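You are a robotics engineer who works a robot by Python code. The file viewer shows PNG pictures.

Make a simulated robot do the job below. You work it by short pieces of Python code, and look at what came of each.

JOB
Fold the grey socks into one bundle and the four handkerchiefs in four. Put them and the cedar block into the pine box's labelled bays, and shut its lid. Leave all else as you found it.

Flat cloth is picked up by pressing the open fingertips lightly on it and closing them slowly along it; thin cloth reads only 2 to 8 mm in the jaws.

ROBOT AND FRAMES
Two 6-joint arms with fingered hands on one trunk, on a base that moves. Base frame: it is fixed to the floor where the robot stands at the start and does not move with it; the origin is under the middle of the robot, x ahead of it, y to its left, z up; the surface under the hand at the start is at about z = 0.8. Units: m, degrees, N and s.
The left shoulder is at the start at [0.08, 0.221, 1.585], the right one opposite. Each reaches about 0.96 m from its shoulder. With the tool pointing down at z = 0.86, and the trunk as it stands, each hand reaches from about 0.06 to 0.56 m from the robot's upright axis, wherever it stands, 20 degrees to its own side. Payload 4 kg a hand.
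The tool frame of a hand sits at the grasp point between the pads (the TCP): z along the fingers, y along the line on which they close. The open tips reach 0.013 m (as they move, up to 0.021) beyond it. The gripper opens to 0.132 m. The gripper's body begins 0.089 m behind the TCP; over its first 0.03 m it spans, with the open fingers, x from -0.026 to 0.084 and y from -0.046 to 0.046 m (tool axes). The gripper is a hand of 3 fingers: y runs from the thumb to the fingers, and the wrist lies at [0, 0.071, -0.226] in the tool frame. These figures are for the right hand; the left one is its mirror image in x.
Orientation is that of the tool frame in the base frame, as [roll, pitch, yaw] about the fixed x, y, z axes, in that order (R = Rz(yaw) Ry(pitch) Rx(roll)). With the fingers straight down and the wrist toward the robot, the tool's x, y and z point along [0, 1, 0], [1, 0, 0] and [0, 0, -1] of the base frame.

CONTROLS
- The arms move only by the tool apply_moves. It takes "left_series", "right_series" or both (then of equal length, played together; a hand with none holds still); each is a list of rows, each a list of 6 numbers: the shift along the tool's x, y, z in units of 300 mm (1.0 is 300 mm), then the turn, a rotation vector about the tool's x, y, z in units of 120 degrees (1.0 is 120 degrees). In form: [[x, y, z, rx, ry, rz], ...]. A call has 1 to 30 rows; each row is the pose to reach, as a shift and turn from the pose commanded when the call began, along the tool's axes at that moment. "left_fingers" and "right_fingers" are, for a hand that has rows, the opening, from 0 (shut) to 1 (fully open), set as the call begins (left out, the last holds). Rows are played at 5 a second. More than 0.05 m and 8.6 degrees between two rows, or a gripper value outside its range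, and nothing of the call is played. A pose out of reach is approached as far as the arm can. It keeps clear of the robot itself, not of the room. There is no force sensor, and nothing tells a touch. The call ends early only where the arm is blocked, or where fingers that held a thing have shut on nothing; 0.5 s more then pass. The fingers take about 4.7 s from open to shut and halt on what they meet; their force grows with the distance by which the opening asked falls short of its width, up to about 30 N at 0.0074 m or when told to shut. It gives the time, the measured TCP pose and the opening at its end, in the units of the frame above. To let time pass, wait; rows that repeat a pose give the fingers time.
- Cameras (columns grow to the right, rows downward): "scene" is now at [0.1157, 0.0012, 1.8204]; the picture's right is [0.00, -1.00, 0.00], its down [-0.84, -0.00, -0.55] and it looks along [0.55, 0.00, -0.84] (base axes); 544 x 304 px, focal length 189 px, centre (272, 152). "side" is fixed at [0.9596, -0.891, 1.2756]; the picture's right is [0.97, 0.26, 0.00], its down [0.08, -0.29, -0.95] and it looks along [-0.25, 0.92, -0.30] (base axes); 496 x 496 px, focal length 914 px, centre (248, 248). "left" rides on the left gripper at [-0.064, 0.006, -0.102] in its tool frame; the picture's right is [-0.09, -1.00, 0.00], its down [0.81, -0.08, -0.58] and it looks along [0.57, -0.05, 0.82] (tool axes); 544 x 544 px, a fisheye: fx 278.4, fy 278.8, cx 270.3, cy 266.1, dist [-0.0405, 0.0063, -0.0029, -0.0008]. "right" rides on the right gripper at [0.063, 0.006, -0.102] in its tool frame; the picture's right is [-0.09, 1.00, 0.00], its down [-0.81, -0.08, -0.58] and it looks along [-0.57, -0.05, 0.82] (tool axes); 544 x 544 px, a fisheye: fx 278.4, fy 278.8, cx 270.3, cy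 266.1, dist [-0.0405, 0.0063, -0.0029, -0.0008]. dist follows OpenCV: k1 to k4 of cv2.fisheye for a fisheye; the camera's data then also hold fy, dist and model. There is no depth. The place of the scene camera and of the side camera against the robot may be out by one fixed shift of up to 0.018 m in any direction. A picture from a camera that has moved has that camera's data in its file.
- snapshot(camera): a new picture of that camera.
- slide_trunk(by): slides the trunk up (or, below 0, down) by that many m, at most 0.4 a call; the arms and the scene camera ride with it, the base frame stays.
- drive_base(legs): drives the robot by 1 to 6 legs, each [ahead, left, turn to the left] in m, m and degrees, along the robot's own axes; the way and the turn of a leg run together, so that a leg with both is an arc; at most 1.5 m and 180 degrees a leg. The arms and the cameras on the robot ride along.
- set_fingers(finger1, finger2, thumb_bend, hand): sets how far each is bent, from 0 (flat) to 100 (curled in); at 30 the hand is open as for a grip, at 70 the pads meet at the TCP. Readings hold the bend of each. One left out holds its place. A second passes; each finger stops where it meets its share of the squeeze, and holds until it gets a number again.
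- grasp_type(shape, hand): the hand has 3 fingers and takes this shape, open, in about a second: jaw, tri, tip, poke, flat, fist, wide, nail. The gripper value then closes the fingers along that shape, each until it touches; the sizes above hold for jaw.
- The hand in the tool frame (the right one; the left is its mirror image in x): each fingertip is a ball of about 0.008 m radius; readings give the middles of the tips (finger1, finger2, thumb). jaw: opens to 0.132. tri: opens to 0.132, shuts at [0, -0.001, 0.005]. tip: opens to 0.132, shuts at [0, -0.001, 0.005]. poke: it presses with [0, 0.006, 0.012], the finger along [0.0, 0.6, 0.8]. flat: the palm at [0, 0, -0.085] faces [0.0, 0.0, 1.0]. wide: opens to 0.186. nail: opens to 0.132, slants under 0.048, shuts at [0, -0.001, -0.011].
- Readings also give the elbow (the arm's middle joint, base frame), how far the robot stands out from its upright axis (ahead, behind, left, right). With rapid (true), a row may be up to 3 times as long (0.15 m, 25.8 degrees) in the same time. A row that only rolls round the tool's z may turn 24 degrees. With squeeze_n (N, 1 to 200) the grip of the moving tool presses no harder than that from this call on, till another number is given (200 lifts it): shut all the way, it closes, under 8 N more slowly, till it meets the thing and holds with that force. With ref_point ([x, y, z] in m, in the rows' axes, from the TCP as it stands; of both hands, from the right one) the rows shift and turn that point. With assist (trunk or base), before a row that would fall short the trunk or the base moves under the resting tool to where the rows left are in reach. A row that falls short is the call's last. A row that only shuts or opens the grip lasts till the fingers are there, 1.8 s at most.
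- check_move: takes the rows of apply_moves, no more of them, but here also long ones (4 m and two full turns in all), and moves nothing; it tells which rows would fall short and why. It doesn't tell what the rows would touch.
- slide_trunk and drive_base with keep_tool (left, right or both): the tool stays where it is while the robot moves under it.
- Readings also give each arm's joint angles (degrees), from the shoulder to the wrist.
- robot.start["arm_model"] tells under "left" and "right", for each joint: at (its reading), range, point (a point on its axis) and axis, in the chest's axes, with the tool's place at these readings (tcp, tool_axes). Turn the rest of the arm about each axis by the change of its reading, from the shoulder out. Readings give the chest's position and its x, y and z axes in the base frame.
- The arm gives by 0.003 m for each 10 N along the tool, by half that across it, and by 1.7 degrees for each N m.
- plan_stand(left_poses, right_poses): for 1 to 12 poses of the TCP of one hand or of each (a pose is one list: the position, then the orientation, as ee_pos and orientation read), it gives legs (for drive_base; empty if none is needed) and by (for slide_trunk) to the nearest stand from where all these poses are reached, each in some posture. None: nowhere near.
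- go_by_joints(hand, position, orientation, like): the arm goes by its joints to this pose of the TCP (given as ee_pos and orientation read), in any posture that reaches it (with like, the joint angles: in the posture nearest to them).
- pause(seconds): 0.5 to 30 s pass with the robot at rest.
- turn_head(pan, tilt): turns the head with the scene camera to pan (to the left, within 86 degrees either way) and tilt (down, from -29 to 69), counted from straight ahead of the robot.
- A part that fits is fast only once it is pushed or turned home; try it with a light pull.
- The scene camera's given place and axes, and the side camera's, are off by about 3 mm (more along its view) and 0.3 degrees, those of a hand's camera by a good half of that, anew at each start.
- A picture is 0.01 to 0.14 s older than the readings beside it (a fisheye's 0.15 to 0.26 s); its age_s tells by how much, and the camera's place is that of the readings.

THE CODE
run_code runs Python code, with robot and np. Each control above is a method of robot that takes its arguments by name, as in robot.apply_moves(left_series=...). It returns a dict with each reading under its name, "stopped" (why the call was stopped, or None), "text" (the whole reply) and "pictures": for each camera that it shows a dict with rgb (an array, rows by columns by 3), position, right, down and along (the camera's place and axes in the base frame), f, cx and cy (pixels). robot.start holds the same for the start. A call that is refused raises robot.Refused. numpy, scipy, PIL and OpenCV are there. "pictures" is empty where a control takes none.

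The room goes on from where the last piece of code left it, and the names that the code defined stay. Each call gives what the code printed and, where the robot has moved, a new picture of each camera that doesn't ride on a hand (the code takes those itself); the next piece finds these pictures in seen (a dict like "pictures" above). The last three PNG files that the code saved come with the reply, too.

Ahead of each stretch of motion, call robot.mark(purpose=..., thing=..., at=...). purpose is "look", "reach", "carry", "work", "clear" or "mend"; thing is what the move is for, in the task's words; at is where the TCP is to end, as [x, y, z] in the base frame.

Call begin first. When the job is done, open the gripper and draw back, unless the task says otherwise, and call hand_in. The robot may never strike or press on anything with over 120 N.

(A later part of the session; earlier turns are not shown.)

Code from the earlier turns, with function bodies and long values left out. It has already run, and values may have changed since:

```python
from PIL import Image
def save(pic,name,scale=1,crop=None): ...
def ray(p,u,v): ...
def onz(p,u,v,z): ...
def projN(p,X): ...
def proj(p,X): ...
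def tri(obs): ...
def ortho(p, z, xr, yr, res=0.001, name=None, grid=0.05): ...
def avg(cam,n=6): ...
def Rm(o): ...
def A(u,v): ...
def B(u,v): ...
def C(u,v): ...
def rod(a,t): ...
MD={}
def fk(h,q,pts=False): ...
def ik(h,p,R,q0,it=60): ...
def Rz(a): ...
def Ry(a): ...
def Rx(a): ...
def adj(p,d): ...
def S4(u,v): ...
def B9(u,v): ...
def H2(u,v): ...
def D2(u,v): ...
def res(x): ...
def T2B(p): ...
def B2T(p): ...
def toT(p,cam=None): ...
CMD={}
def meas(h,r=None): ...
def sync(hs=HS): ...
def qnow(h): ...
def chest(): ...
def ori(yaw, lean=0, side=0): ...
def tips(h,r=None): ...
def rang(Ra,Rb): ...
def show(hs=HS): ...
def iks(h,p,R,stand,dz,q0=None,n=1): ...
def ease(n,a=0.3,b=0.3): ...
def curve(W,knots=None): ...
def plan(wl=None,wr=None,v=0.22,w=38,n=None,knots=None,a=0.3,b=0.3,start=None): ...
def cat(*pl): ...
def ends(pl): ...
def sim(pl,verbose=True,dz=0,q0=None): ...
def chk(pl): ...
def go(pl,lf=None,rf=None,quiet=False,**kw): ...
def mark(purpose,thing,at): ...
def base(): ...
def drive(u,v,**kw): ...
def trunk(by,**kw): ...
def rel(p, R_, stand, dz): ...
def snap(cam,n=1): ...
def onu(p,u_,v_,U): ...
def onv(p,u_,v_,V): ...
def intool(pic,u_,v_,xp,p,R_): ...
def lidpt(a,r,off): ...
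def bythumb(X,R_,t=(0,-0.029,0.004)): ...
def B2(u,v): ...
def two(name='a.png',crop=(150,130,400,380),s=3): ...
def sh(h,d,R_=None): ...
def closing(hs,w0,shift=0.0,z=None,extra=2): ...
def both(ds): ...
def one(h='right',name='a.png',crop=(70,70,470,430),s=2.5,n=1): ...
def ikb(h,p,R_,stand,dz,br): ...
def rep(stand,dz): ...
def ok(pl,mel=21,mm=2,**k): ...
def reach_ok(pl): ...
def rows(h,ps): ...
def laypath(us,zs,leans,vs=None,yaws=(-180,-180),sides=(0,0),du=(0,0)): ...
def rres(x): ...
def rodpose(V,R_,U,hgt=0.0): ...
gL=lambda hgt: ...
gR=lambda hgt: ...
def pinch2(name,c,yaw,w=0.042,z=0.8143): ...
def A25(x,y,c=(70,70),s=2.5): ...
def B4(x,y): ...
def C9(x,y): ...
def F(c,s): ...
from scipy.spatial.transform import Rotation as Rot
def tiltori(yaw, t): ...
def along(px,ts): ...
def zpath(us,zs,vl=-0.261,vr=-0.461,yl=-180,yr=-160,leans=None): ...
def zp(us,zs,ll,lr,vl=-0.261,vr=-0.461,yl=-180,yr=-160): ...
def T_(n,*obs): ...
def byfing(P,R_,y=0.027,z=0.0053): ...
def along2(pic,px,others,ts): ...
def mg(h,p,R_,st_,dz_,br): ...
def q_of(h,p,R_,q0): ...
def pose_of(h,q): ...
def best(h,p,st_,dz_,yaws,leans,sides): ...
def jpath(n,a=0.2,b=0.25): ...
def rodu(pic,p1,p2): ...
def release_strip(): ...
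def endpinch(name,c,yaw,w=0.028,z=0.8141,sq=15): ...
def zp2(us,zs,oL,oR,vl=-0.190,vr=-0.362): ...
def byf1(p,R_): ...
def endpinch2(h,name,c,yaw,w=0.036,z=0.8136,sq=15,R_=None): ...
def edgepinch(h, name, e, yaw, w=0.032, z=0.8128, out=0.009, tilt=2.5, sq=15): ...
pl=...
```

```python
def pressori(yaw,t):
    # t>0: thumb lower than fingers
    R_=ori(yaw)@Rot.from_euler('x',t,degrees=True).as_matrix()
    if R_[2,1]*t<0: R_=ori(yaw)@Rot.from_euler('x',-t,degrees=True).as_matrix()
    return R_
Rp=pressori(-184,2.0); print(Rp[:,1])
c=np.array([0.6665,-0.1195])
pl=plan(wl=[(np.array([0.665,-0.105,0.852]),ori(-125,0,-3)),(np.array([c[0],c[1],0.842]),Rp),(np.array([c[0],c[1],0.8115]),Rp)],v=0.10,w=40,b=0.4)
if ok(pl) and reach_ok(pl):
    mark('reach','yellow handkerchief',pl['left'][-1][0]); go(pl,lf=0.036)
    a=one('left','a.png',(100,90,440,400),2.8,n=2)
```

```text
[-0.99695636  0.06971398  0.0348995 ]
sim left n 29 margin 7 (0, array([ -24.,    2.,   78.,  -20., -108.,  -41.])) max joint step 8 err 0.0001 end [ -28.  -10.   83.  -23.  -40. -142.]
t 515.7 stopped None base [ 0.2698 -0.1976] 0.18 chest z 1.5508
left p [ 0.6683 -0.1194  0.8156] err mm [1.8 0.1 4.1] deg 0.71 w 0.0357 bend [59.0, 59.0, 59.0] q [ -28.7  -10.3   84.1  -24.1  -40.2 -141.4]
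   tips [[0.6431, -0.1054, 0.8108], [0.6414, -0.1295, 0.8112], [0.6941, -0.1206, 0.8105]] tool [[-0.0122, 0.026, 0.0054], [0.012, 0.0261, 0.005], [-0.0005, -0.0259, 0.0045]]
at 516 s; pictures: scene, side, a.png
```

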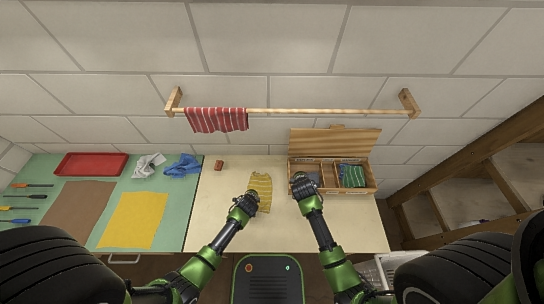

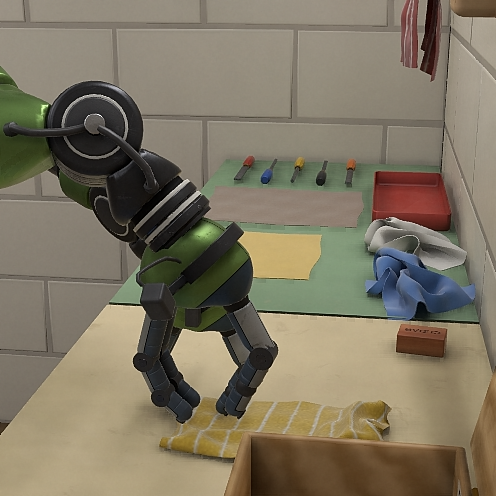

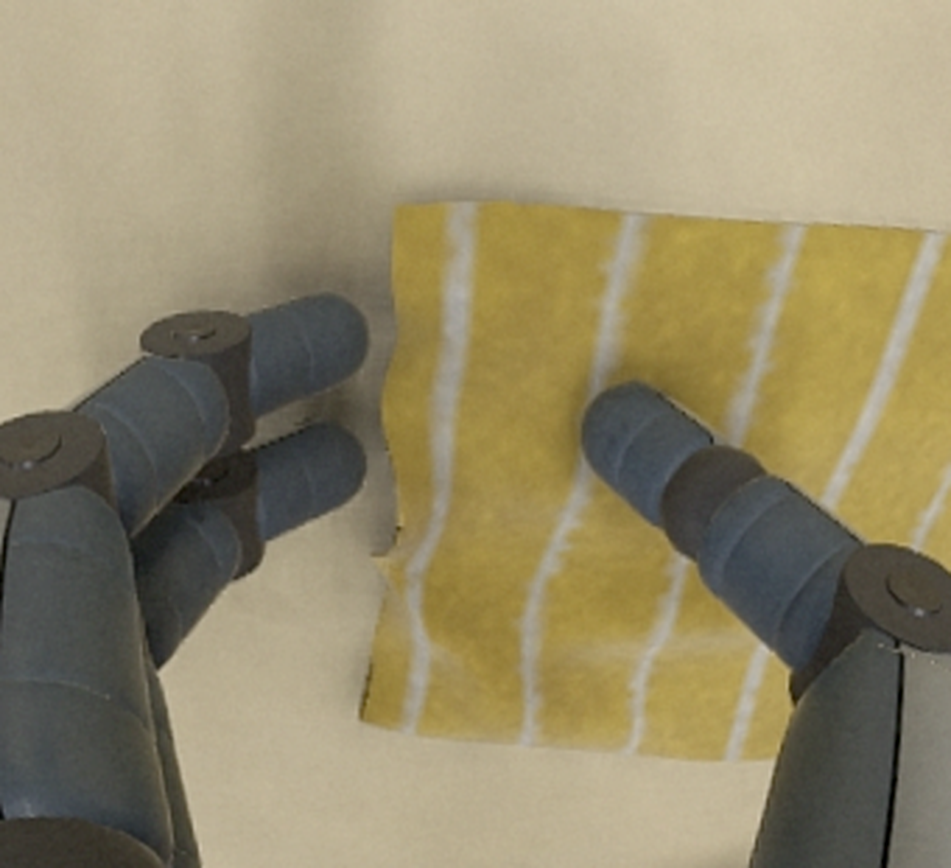

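```python
Rp=pressori(-184,0.5); p0=np.array([0.667,-0.1195,0.8112])
pl={'left':[(p0,Rp)]}
mark('work','yellow handkerchief',p0); go(pl)
go(closing(['left'],0.036,-0.012,extra=1),lf=0,squeeze_n=15)
a=one('left','a.png',(100,90,440,400),2.8,n=2)
b=one('right','c.png',(150,250,450,500),3.5,n=3)
```

```text
t 516.5 stopped None base [ 0.2698 -0.1976] 0.18 chest z 1.5507
left p [ 0.6679 -0.1199  0.8149] err mm [ 0.9 -0.4  3.7] deg 0.73 w 0.0365 bend [59.0, 59.0, 59.0] q [ -29.3  -11.    84.2  -26.3  -39.  -139.1]
   tips [[0.6428, -0.1059, 0.8095], [0.641, -0.1301, 0.8098], [0.6937, -0.1212, 0.8105]] tool [[-0.0122, 0.026, 0.0054], [0.012, 0.0261, 0.005], [-0.0005, -0.0259, 0.0045]]
t 518.7 stopped None base [ 0.2697 -0.1976] 0.18 chest z 1.5507
left p [ 0.6801 -0.1205  0.815 ] err mm [ 1.1 -0.2  3.9] deg 0.51 w 0.0002 bend [72.0, 72.0, 67.0] q [ -28.2   -9.3   82.8  -25.1  -38.7 -141.1]
   tips [[0.679, -0.1084, 0.8102], [0.6761, -0.1322, 0.81], [0.6923, -0.1215, 0.8105]] tool [[-0.012, 0.0019, 0.0048], [0.0119, 0.0031, 0.005], [0.0001, -0.0123, 0.0045]]
at 519 s; pictures: scene, side, a.png, c.png
```

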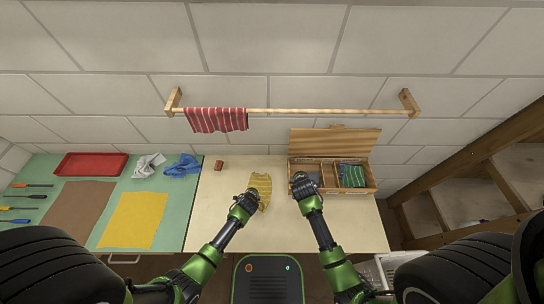

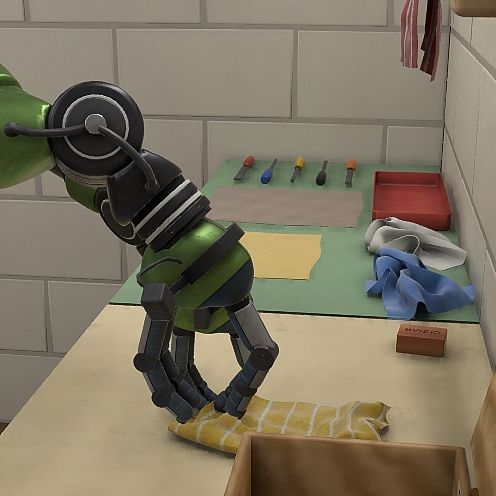

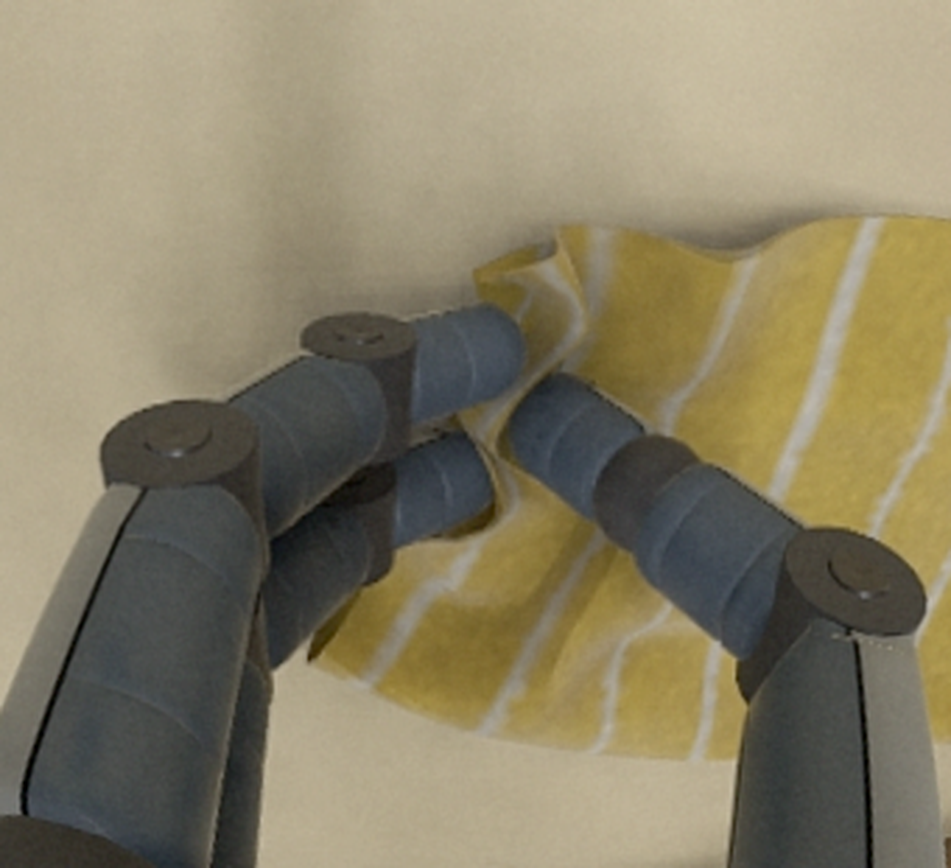

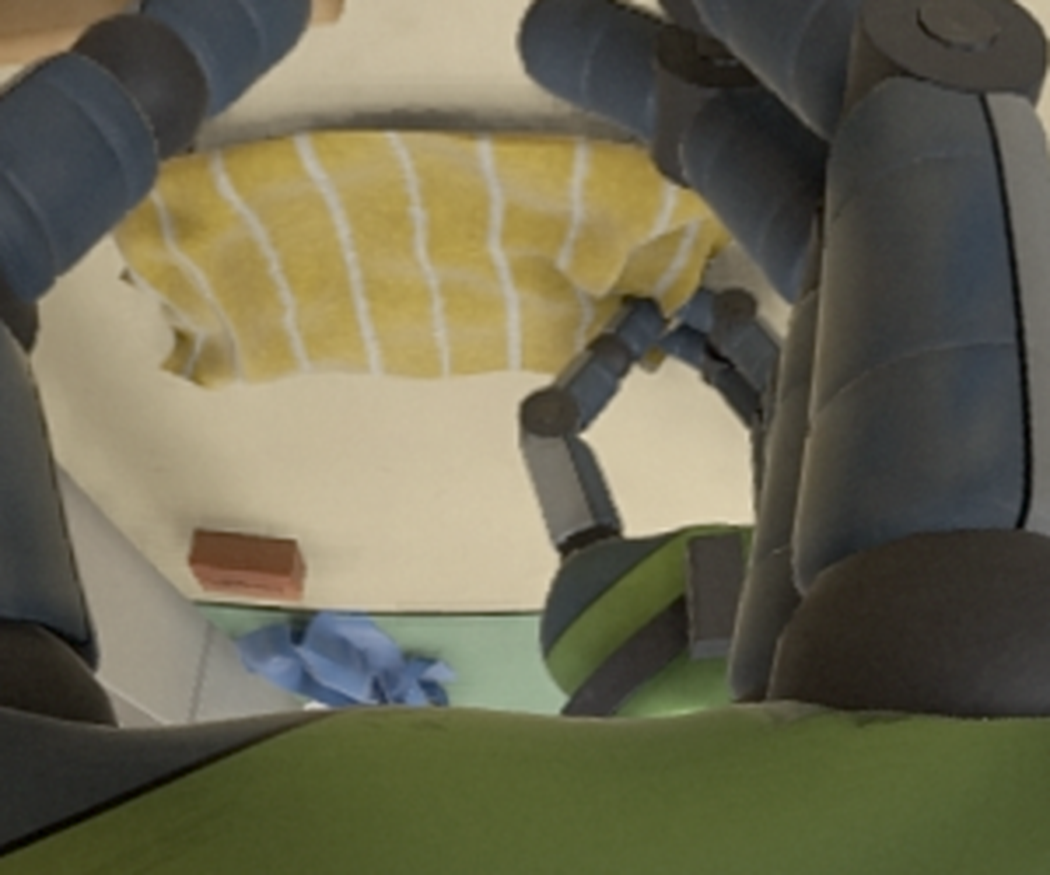

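```python
pl=plan(wl=[(np.array([0.679,-0.118,0.828]),ori(-181,2,-8)),(np.array([0.677,-0.112,0.848]),ori(-174,6,-22))],
        wr=[(np.array([0.68,-0.29,0.905]),ori(173,2,0)),(np.array([0.655,-0.235,0.86]),ori(170,0,0))],v=0.12)
if ok(pl) and reach_ok(pl):
    mark('reach','yellow handkerchief',pl['right'][-1][0]); go(pl,rf=0.034)
    a,b=two('c.png',crop=(70,70,470,470),s=2.1)
    D=snap('side',3); Image.fromarray(D['rgb'][340:490,100:400].astype(np.uint8)).resize((1500,750),Image.LANCZOS).save('b.png')
```

```text
sim left n 8 margin 20 (7, array([ -14.,  -17.,   91.,    2.,  -26., -152.])) max joint step 5 err 0.0000 end [ -14.  -17.   91.    2.  -26. -152.]
sim right n 8 margin 25 (0, array([ -19.,  -13.,  103.,  -22.,  -51., -147.])) max joint step 5 err 0.0001 end [ -40.   -9.   91.  -35.  -58. -118.]
t 521.2 stopped None base [ 0.2698 -0.1976] 0.18 chest z 1.5507
left p [ 0.6778 -0.1113  0.8489] err mm [0.8 0.7 0.9] deg 0.33 w 0.0002 bend [73.0, 73.0, 67.0] q [ -14.7  -17.7   92.2    0.7  -26.6 -150.4]
   tips [[0.6759, -0.1016, 0.8397], [0.6783, -0.124, 0.849], [0.6893, -0.111, 0.8467]] tool [[-0.0126, 0.0011, 0.0047], [0.0118, 0.0013, 0.0046], [0.0001, -0.0113, 0.0031]]
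right p [ 0.6549 -0.2331  0.8607] err mm [-0.1  1.9  0.7] deg 0.26 w 0.034 bend [59.0, 60.0, 60.0] q [ -40.    -9.8   91.3  -35.1  -58.5 -117.2]
   tips [[0.6292, -0.2406, 0.8556], [0.6325, -0.2172, 0.8558], [0.68, -0.2384, 0.857]] tool [[0.0119, 0.024, 0.0051], [-0.0117, 0.0249, 0.005], [0.0009, -0.0256, 0.0037]]
at 521 s; pictures: scene, side, c.png, b.png
```

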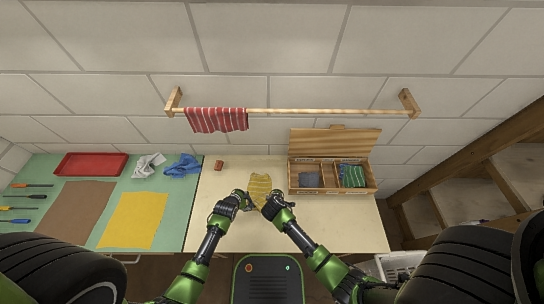

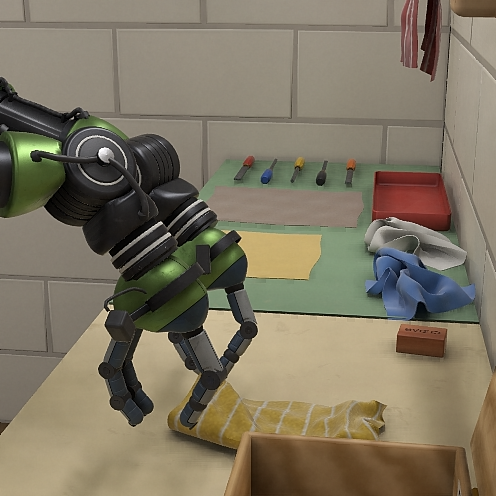

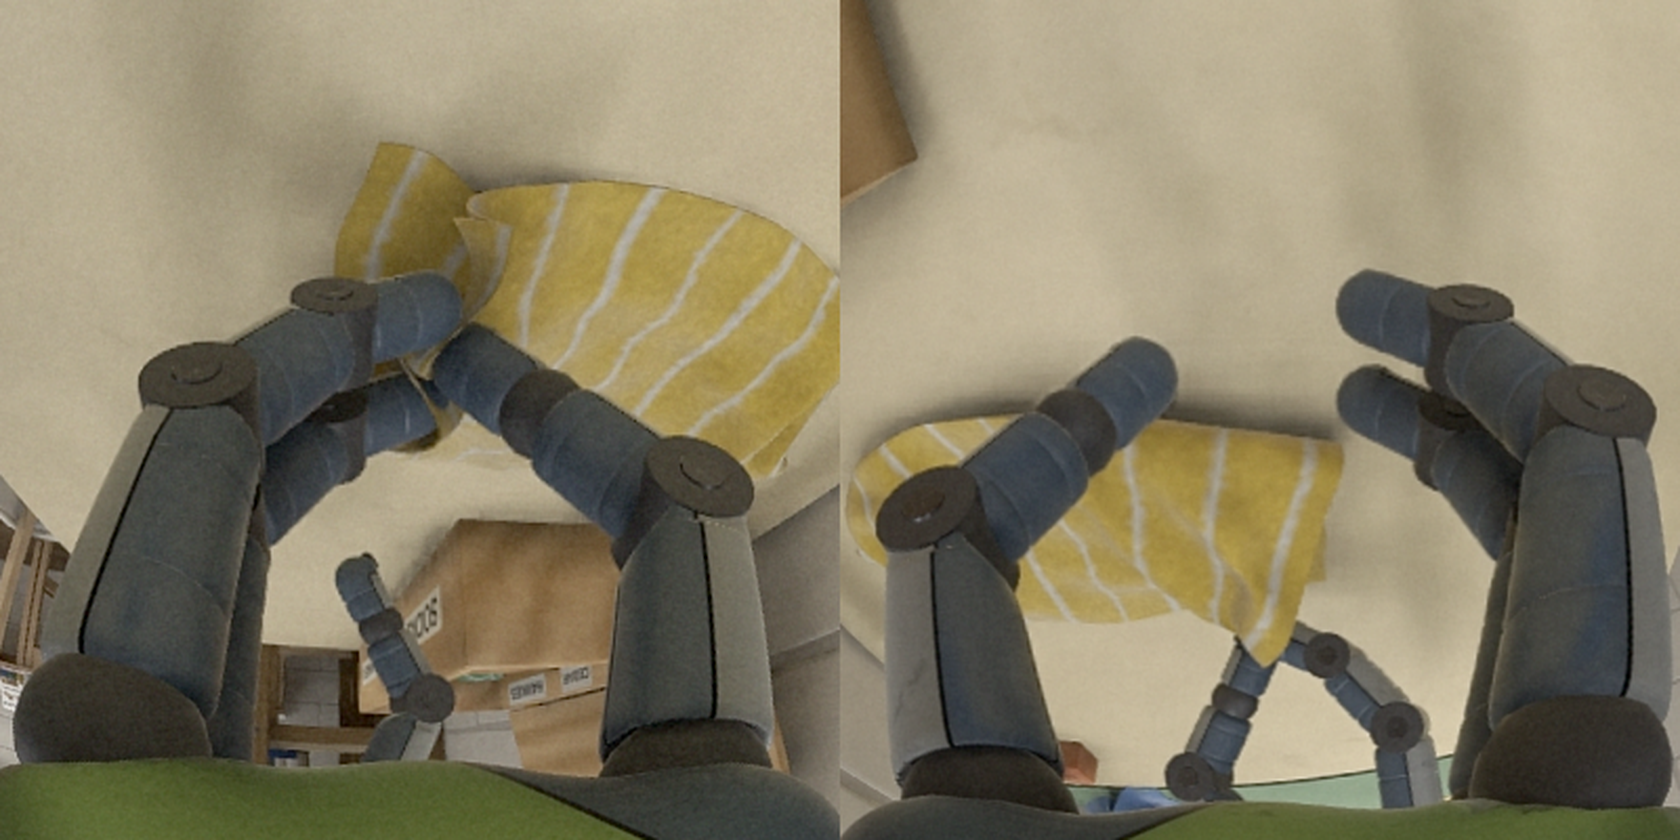

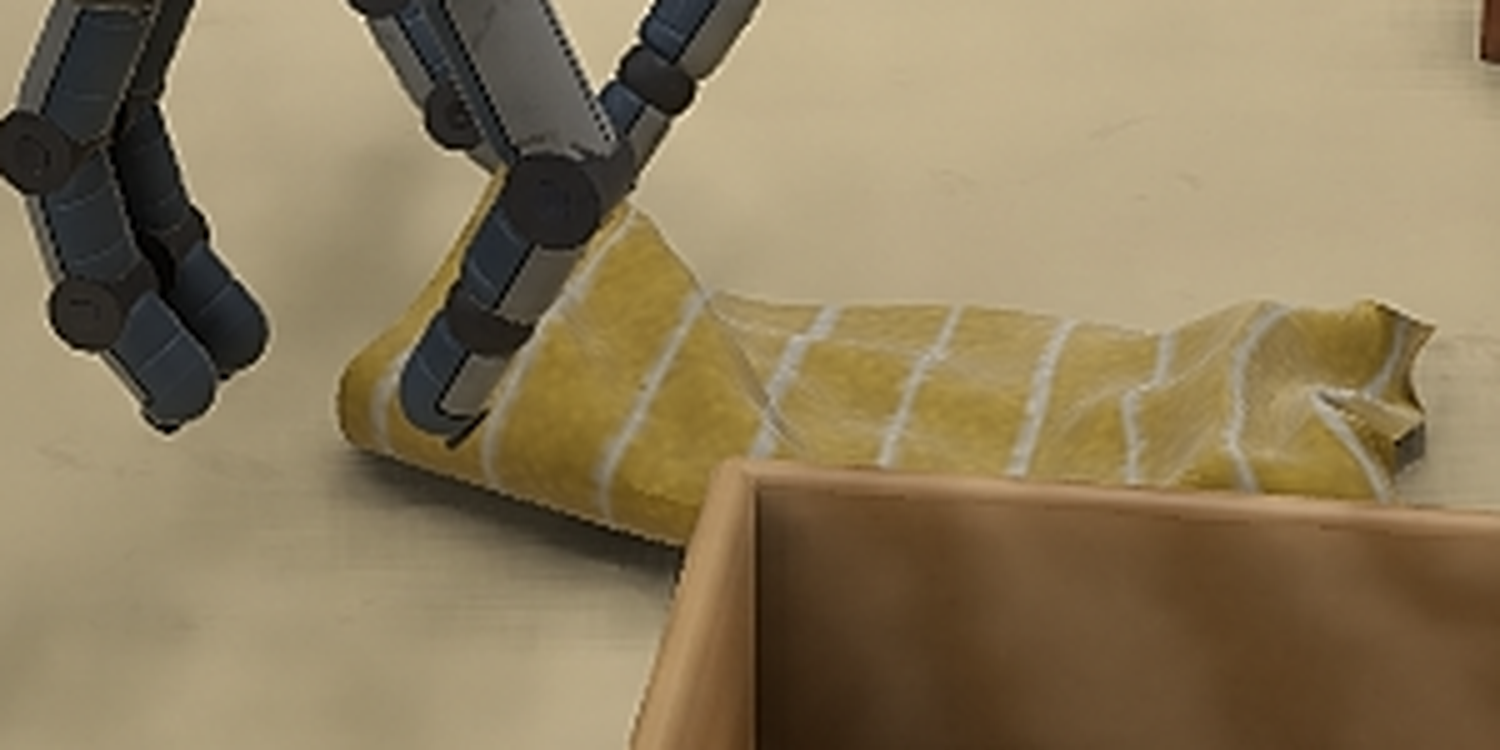

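```python
f=F((70,70),2.1)
for xy in ((380,143),(335,245),(420,150),(475,190)): print('lower',xy,onz(a,*f(*xy),0.804).round(4))
T_('lower corner',(a,*f(380,143)),(b,*f(1325-840,580)))
print('fold corner',onz(b,*f(1341-840,445),0.812).round(4))
T_('fold corner',(b,*f(1341-840,447)),(D,100+340/5,340+410/5))
ortho(a,0.804,(0.62,0.80),(-0.20,-0.04),res=0.0002,name='c.png',grid=0.02)
```

```text
lower (380, 143) [ 0.6626 -0.0847  0.804 ]
lower (335, 245) [ 0.6566 -0.1175  0.804 ]
lower (420, 150) [ 0.6718 -0.0848  0.804 ]
lower (475, 190) [ 0.6871 -0.0932  0.804 ]
lower corner [ 0.664 -0.087  0.8  ] [0.0013 0.0013]
fold corner [ 0.6445 -0.172   0.812 ]
fold corner [ 0.644 -0.181  0.824] [0.0003 0.0003]
at 521 s; pictures: c.png
```

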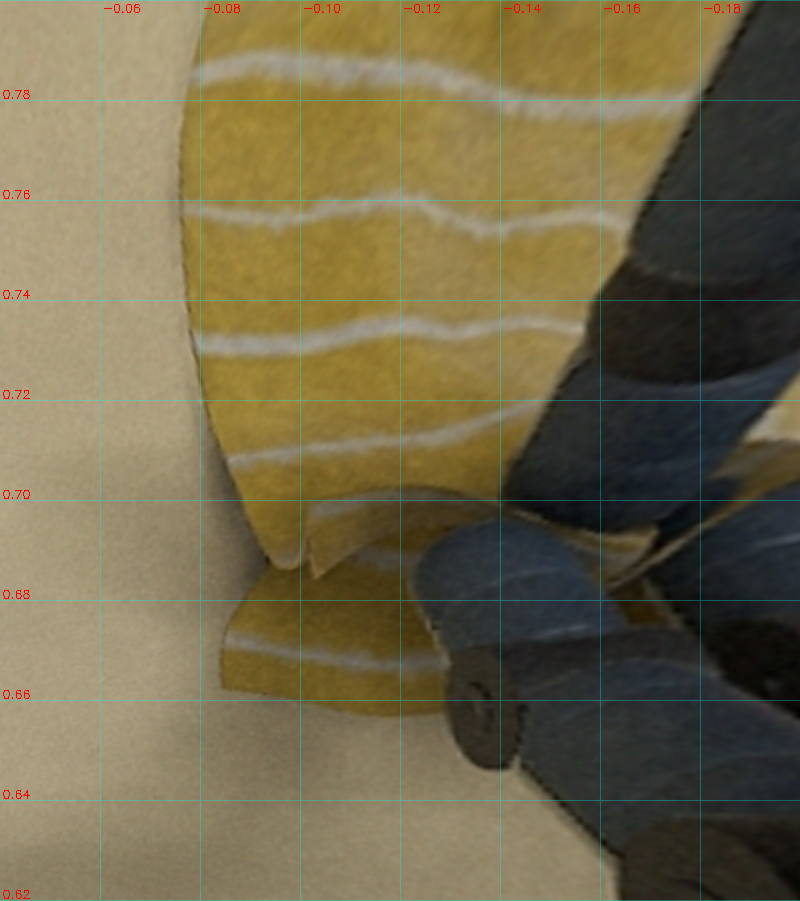

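```python
Rp=ori(-186)
p1=plan(wl=[(np.array([0.675,-0.115,0.836]),ori(-181,3,-9)),(np.array([0.673,-0.118,0.824]),Rp)],wr=[(np.array([0.66,-0.265,0.865]),ori(170,0,3)),(np.array([0.66,-0.275,0.865]),ori(170,0,4))],v=0.09)
p0=p1['left'][-1][0]
p2={'left':[(p0+np.array([-0.001*i,0,0.0008*i]),Rp) for i in range(1,7)]}
p3=plan(wl=[(np.array([0.672,-0.118,0.846]),Rp),(np.array([0.695,-0.118,0.848]),Rp)],v=0.09,start={'left':p2['left'][-1]},a=0.2)
if ok(cat(p1,p2,p3)) and reach_ok(cat(p1,p2,p3)):
    mark('mend','yellow handkerchief',p0); go(p1,quiet=True); go(cat(p2,p3),lf=0.038)
    a,b=two('c.png',crop=(70,70,470,470),s=2.1)
    ortho(a,0.804,(0.62,0.80),(-0.22,-0.04),res=0.0002,name='a.png',grid=0.02)
```

```text
sim left n 14 margin 21 (13, array([ -26.,   -9.,   88.,  -19.,  -42., -151.])) max joint step 8 err 0.0000 end [ -26.   -9.   88.  -19.  -42. -151.]
sim right n 14 margin 45 (4, array([ -30.,  -14.,   95.,  -28.,  -51., -127.])) max joint step 2 err 0.0000 end [ -30.  -14.   95.  -28.  -51. -127.]
t 525.6 stopped None base [ 0.2698 -0.1976] 0.18 chest z 1.5507
left p [ 0.6951 -0.1174  0.8477] err mm [ 0.1  0.6 -0.3] deg 0.27 w 0.0384 bend [59.0, 59.0, 58.0] q [ -26.1   -9.6   88.9  -19.5  -42.7 -149.8]
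   tips [[0.6696, -0.1024, 0.8428], [0.6673, -0.1262, 0.8429], [0.7225, -0.1201, 0.8446]] tool [[-0.0123, 0.0269, 0.0049], [0.0116, 0.0268, 0.0048], [-0.0001, -0.0275, 0.0031]]
at 526 s; pictures: scene, side, c.png, a.png
```

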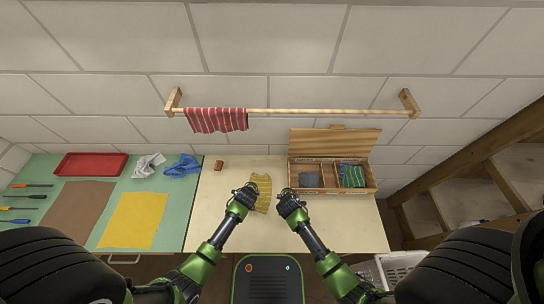

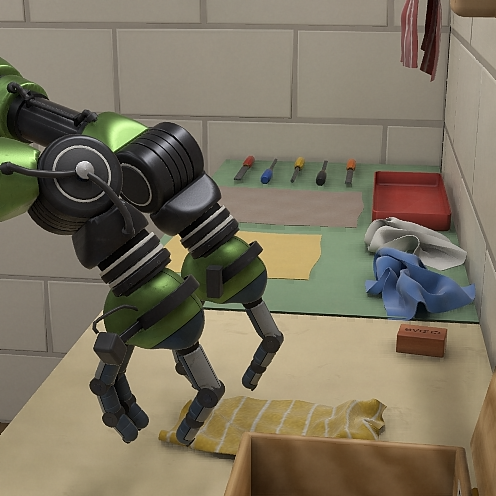

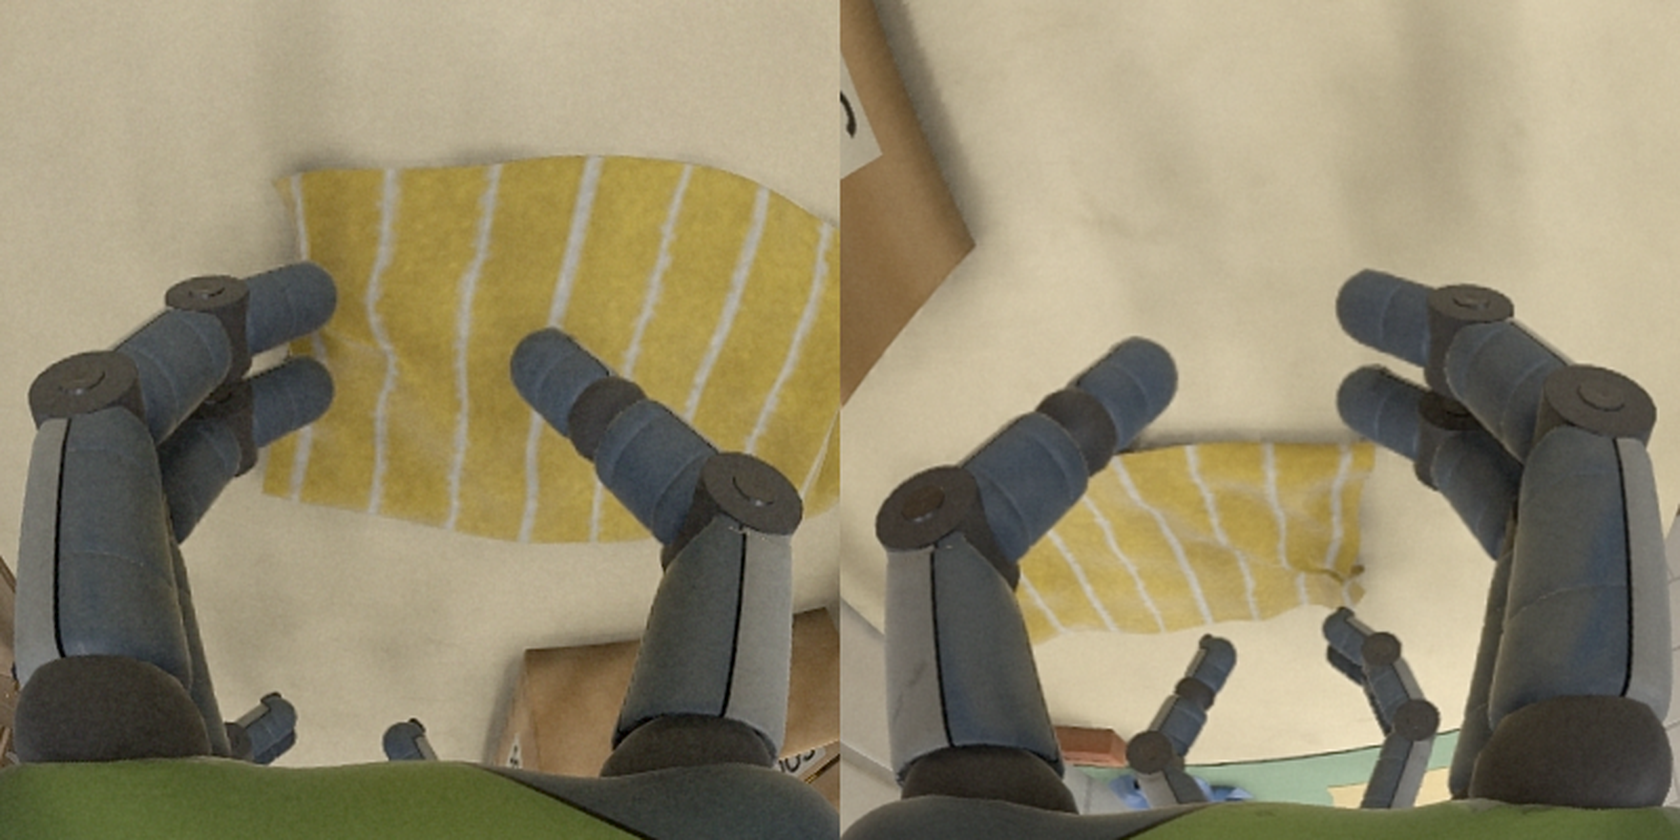

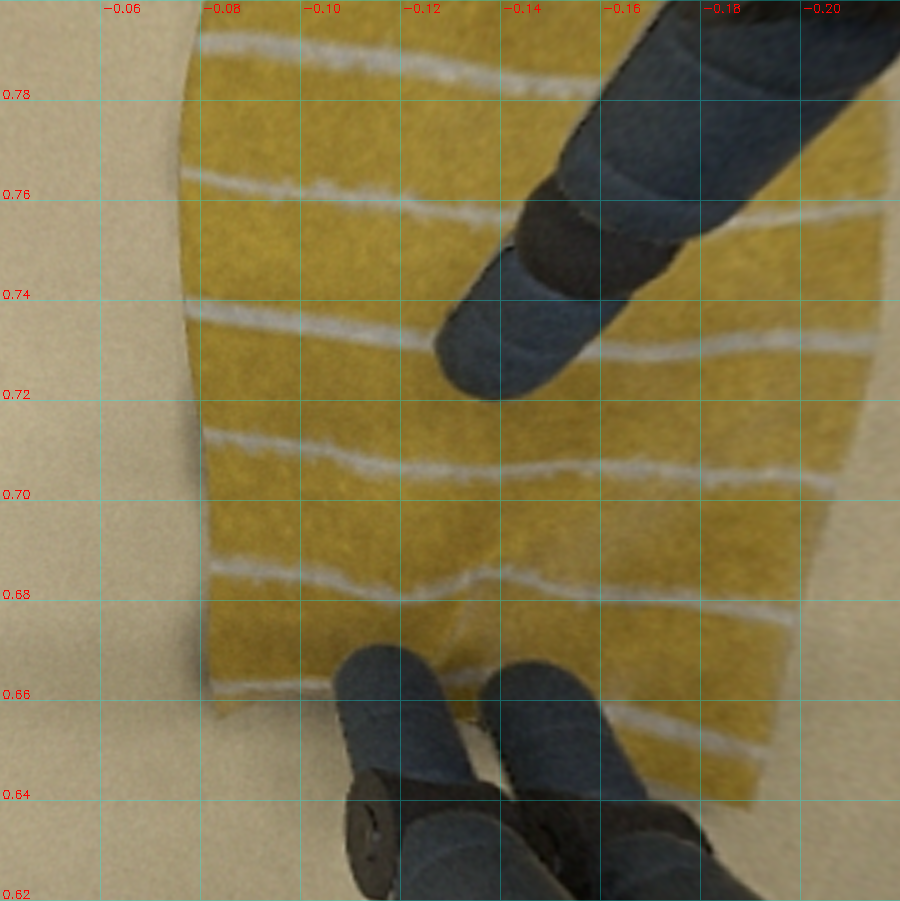

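```python
Rp=pressori(-186,1.0); c=np.array([0.699,-0.1225])
pl=plan(wl=[(np.array([c[0],c[1],0.83]),Rp),(np.array([c[0],c[1],0.8132]),Rp)],v=0.07,b=0.6)
mark('reach','yellow handkerchief',pl['left'][-1][0]); go(pl)
a=one('left','a.png',(100,90,440,400),2.8,n=1)
gv=meas('left')[0][2]-CMD['left'][0][2]
if gv>0.0012:
    mark('work','yellow handkerchief',CMD['left'][0]); go(closing(['left'],0.038,0,extra=1),lf=0,squeeze_n=15)
    a=one('left','b.png',(100,90,440,400),2.8,n=1)
    pl=plan(wl=[(np.array([0.699,-0.121,0.828]),ori(-183,2,-8)),(np.array([0.697,-0.114,0.848]),ori(-175,6,-22))],v=0.10)
    if ok(pl): go(pl); a,b=two('c.png',crop=(70,70,470,470),s=2.1)
```

```text
t 526.8 stopped None base [ 0.2698 -0.1976] 0.18 chest z 1.5508
left p [ 0.6996 -0.1218  0.8154] err mm [0.6 0.7 2.2] deg 0.31 w 0.0384 bend [59.0, 59.0, 58.0] q [ -26.1   -6.3   80.2  -20.8  -38.4 -147.5]
   tips [[0.674, -0.1069, 0.8109], [0.6718, -0.1307, 0.811], [0.727, -0.1245, 0.8119]] tool [[-0.0123, 0.0269, 0.0049], [0.0116, 0.0268, 0.0048], [-0.0001, -0.0275, 0.0031]]
t 530.8 stopped None base [ 0.2698 -0.1976] 0.18 chest z 1.5507
left p [ 0.6999 -0.1222  0.8147] err mm [0.9 0.3 1.5] deg 0.18 w 0.0027 bend [72.0, 72.0, 67.0] q [ -26.1   -6.3   80.   -20.7  -38.3 -147.5]
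   tips [[0.6987, -0.1101, 0.8111], [0.695, -0.1333, 0.8094], [0.7107, -0.1237, 0.8125]] tool [[-0.0119, 0.0024, 0.0036], [0.0116, 0.0037, 0.0054], [0.0004, -0.0109, 0.002]]
sim left n 5 margin 16 (4, array([ -13.,  -14.,   89.,    5.,  -27., -156.])) max joint step 7 err 0.0000 end [ -13.  -14.   89.    5.  -27. -156.]
t 532.3 stopped None base [ 0.2698 -0.1976] 0.18 chest z 1.5507
left p [ 0.6968 -0.1128  0.8483] err mm [-0.2  1.2  0.3] deg 0.41 w 0.0023 bend [72.0, 72.0, 67.0] q [ -13.6  -15.2   89.8    3.8  -26.2 -154.5]
   tips [[0.6938, -0.1034, 0.8403], [0.6947, -0.1259, 0.8474], [0.7078, -0.1125, 0.8474]] tool [[-0.0119, 0.0024, 0.0036], [0.0116, 0.0037, 0.0054], [0.0004, -0.0109, 0.002]]
at 532 s; pictures: scene, side, a.png, b.png, c.png
```

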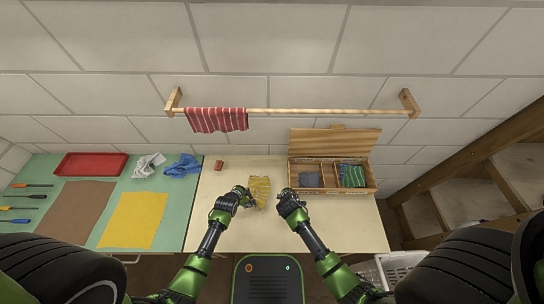

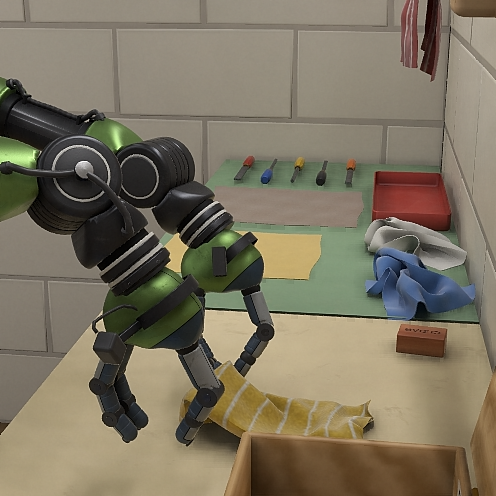

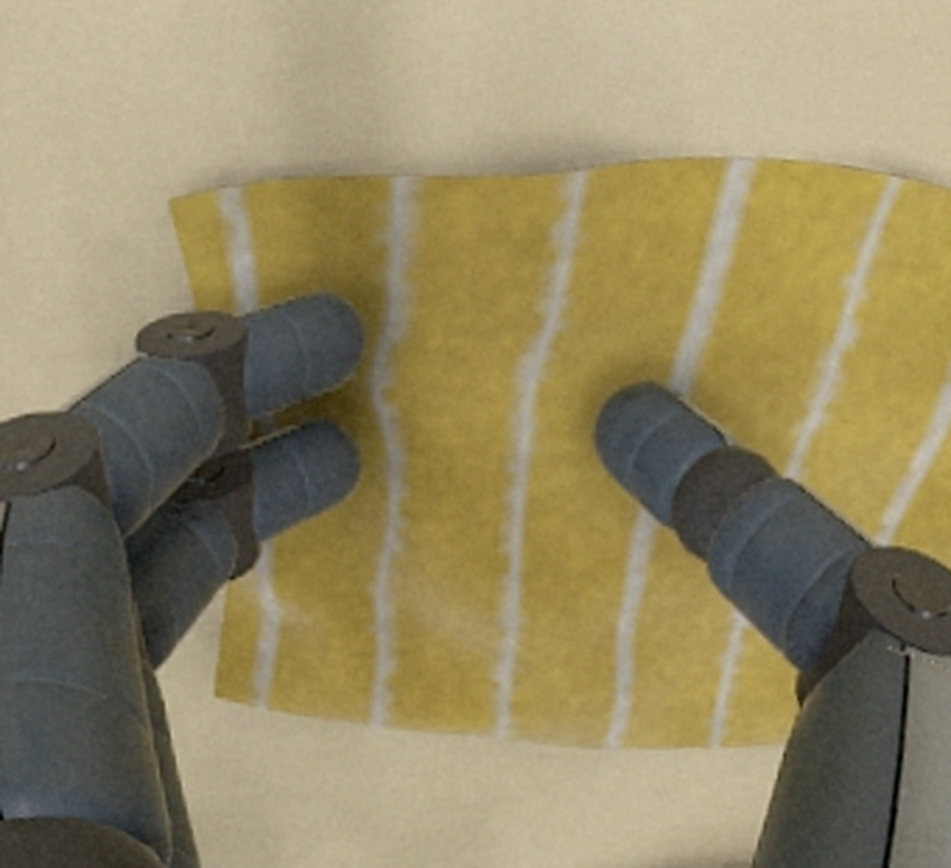

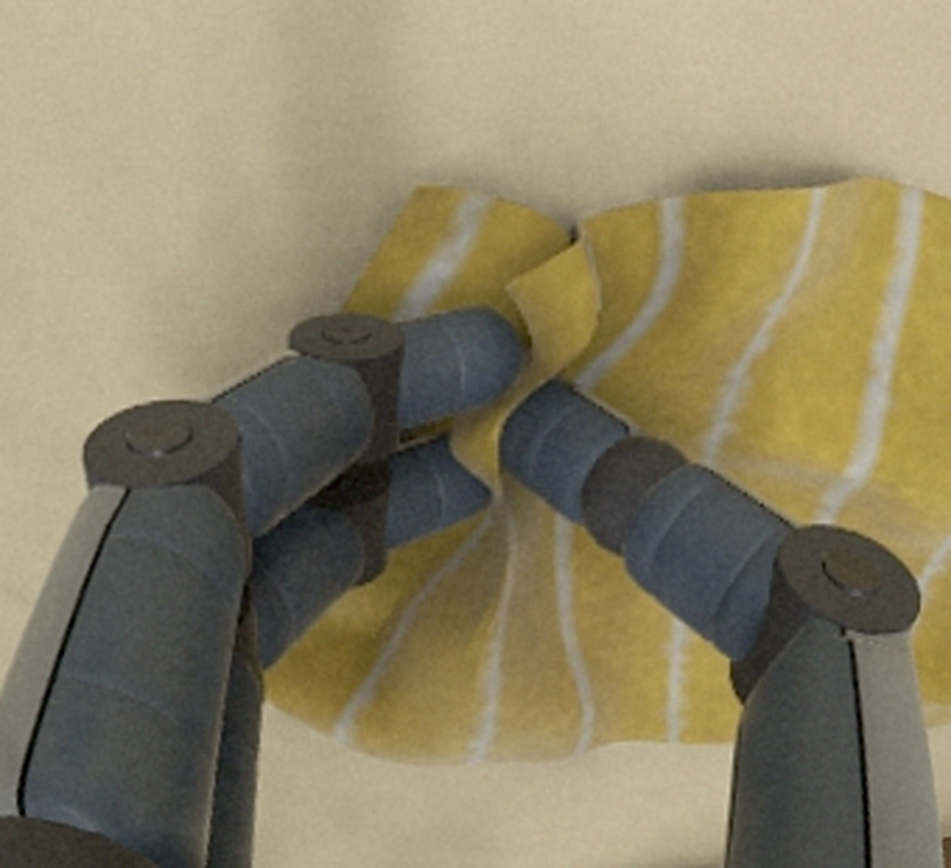

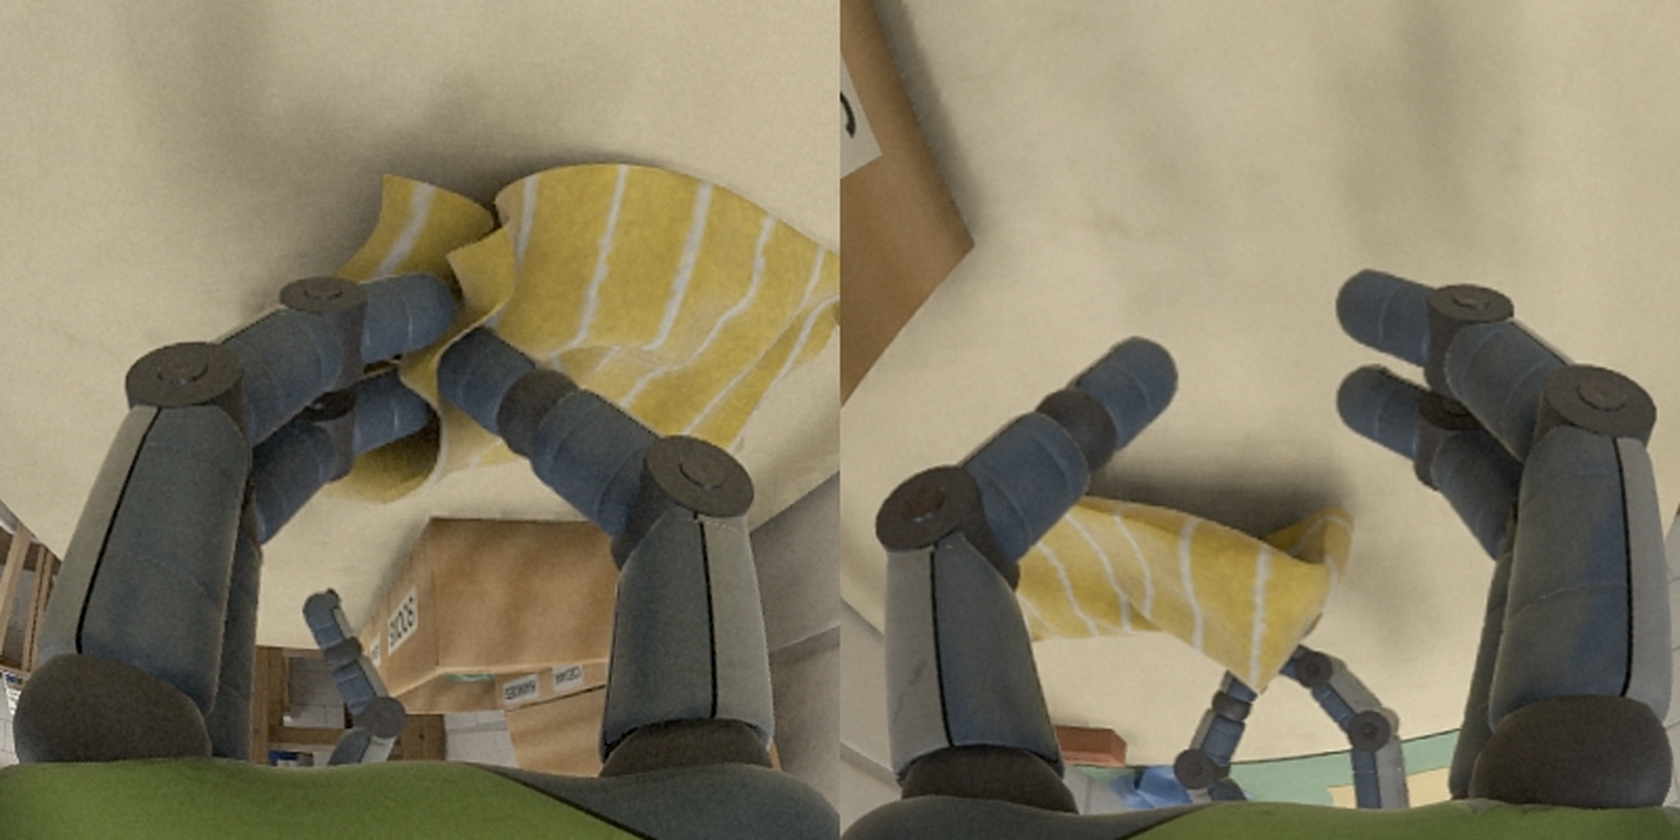

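```python
b=one('right','a.png',(160,270,360,420),6.5,n=5)
a=one('left','c.png',(180,120,420,330),5,n=5)
S=snap('scene',5); ortho(S,0.83,(0.58,0.86),(-0.26,-0.02),res=0.0003,name='b.png',grid=0.02)
```

```text
at 532 s; pictures: a.png, c.png, b.png
```

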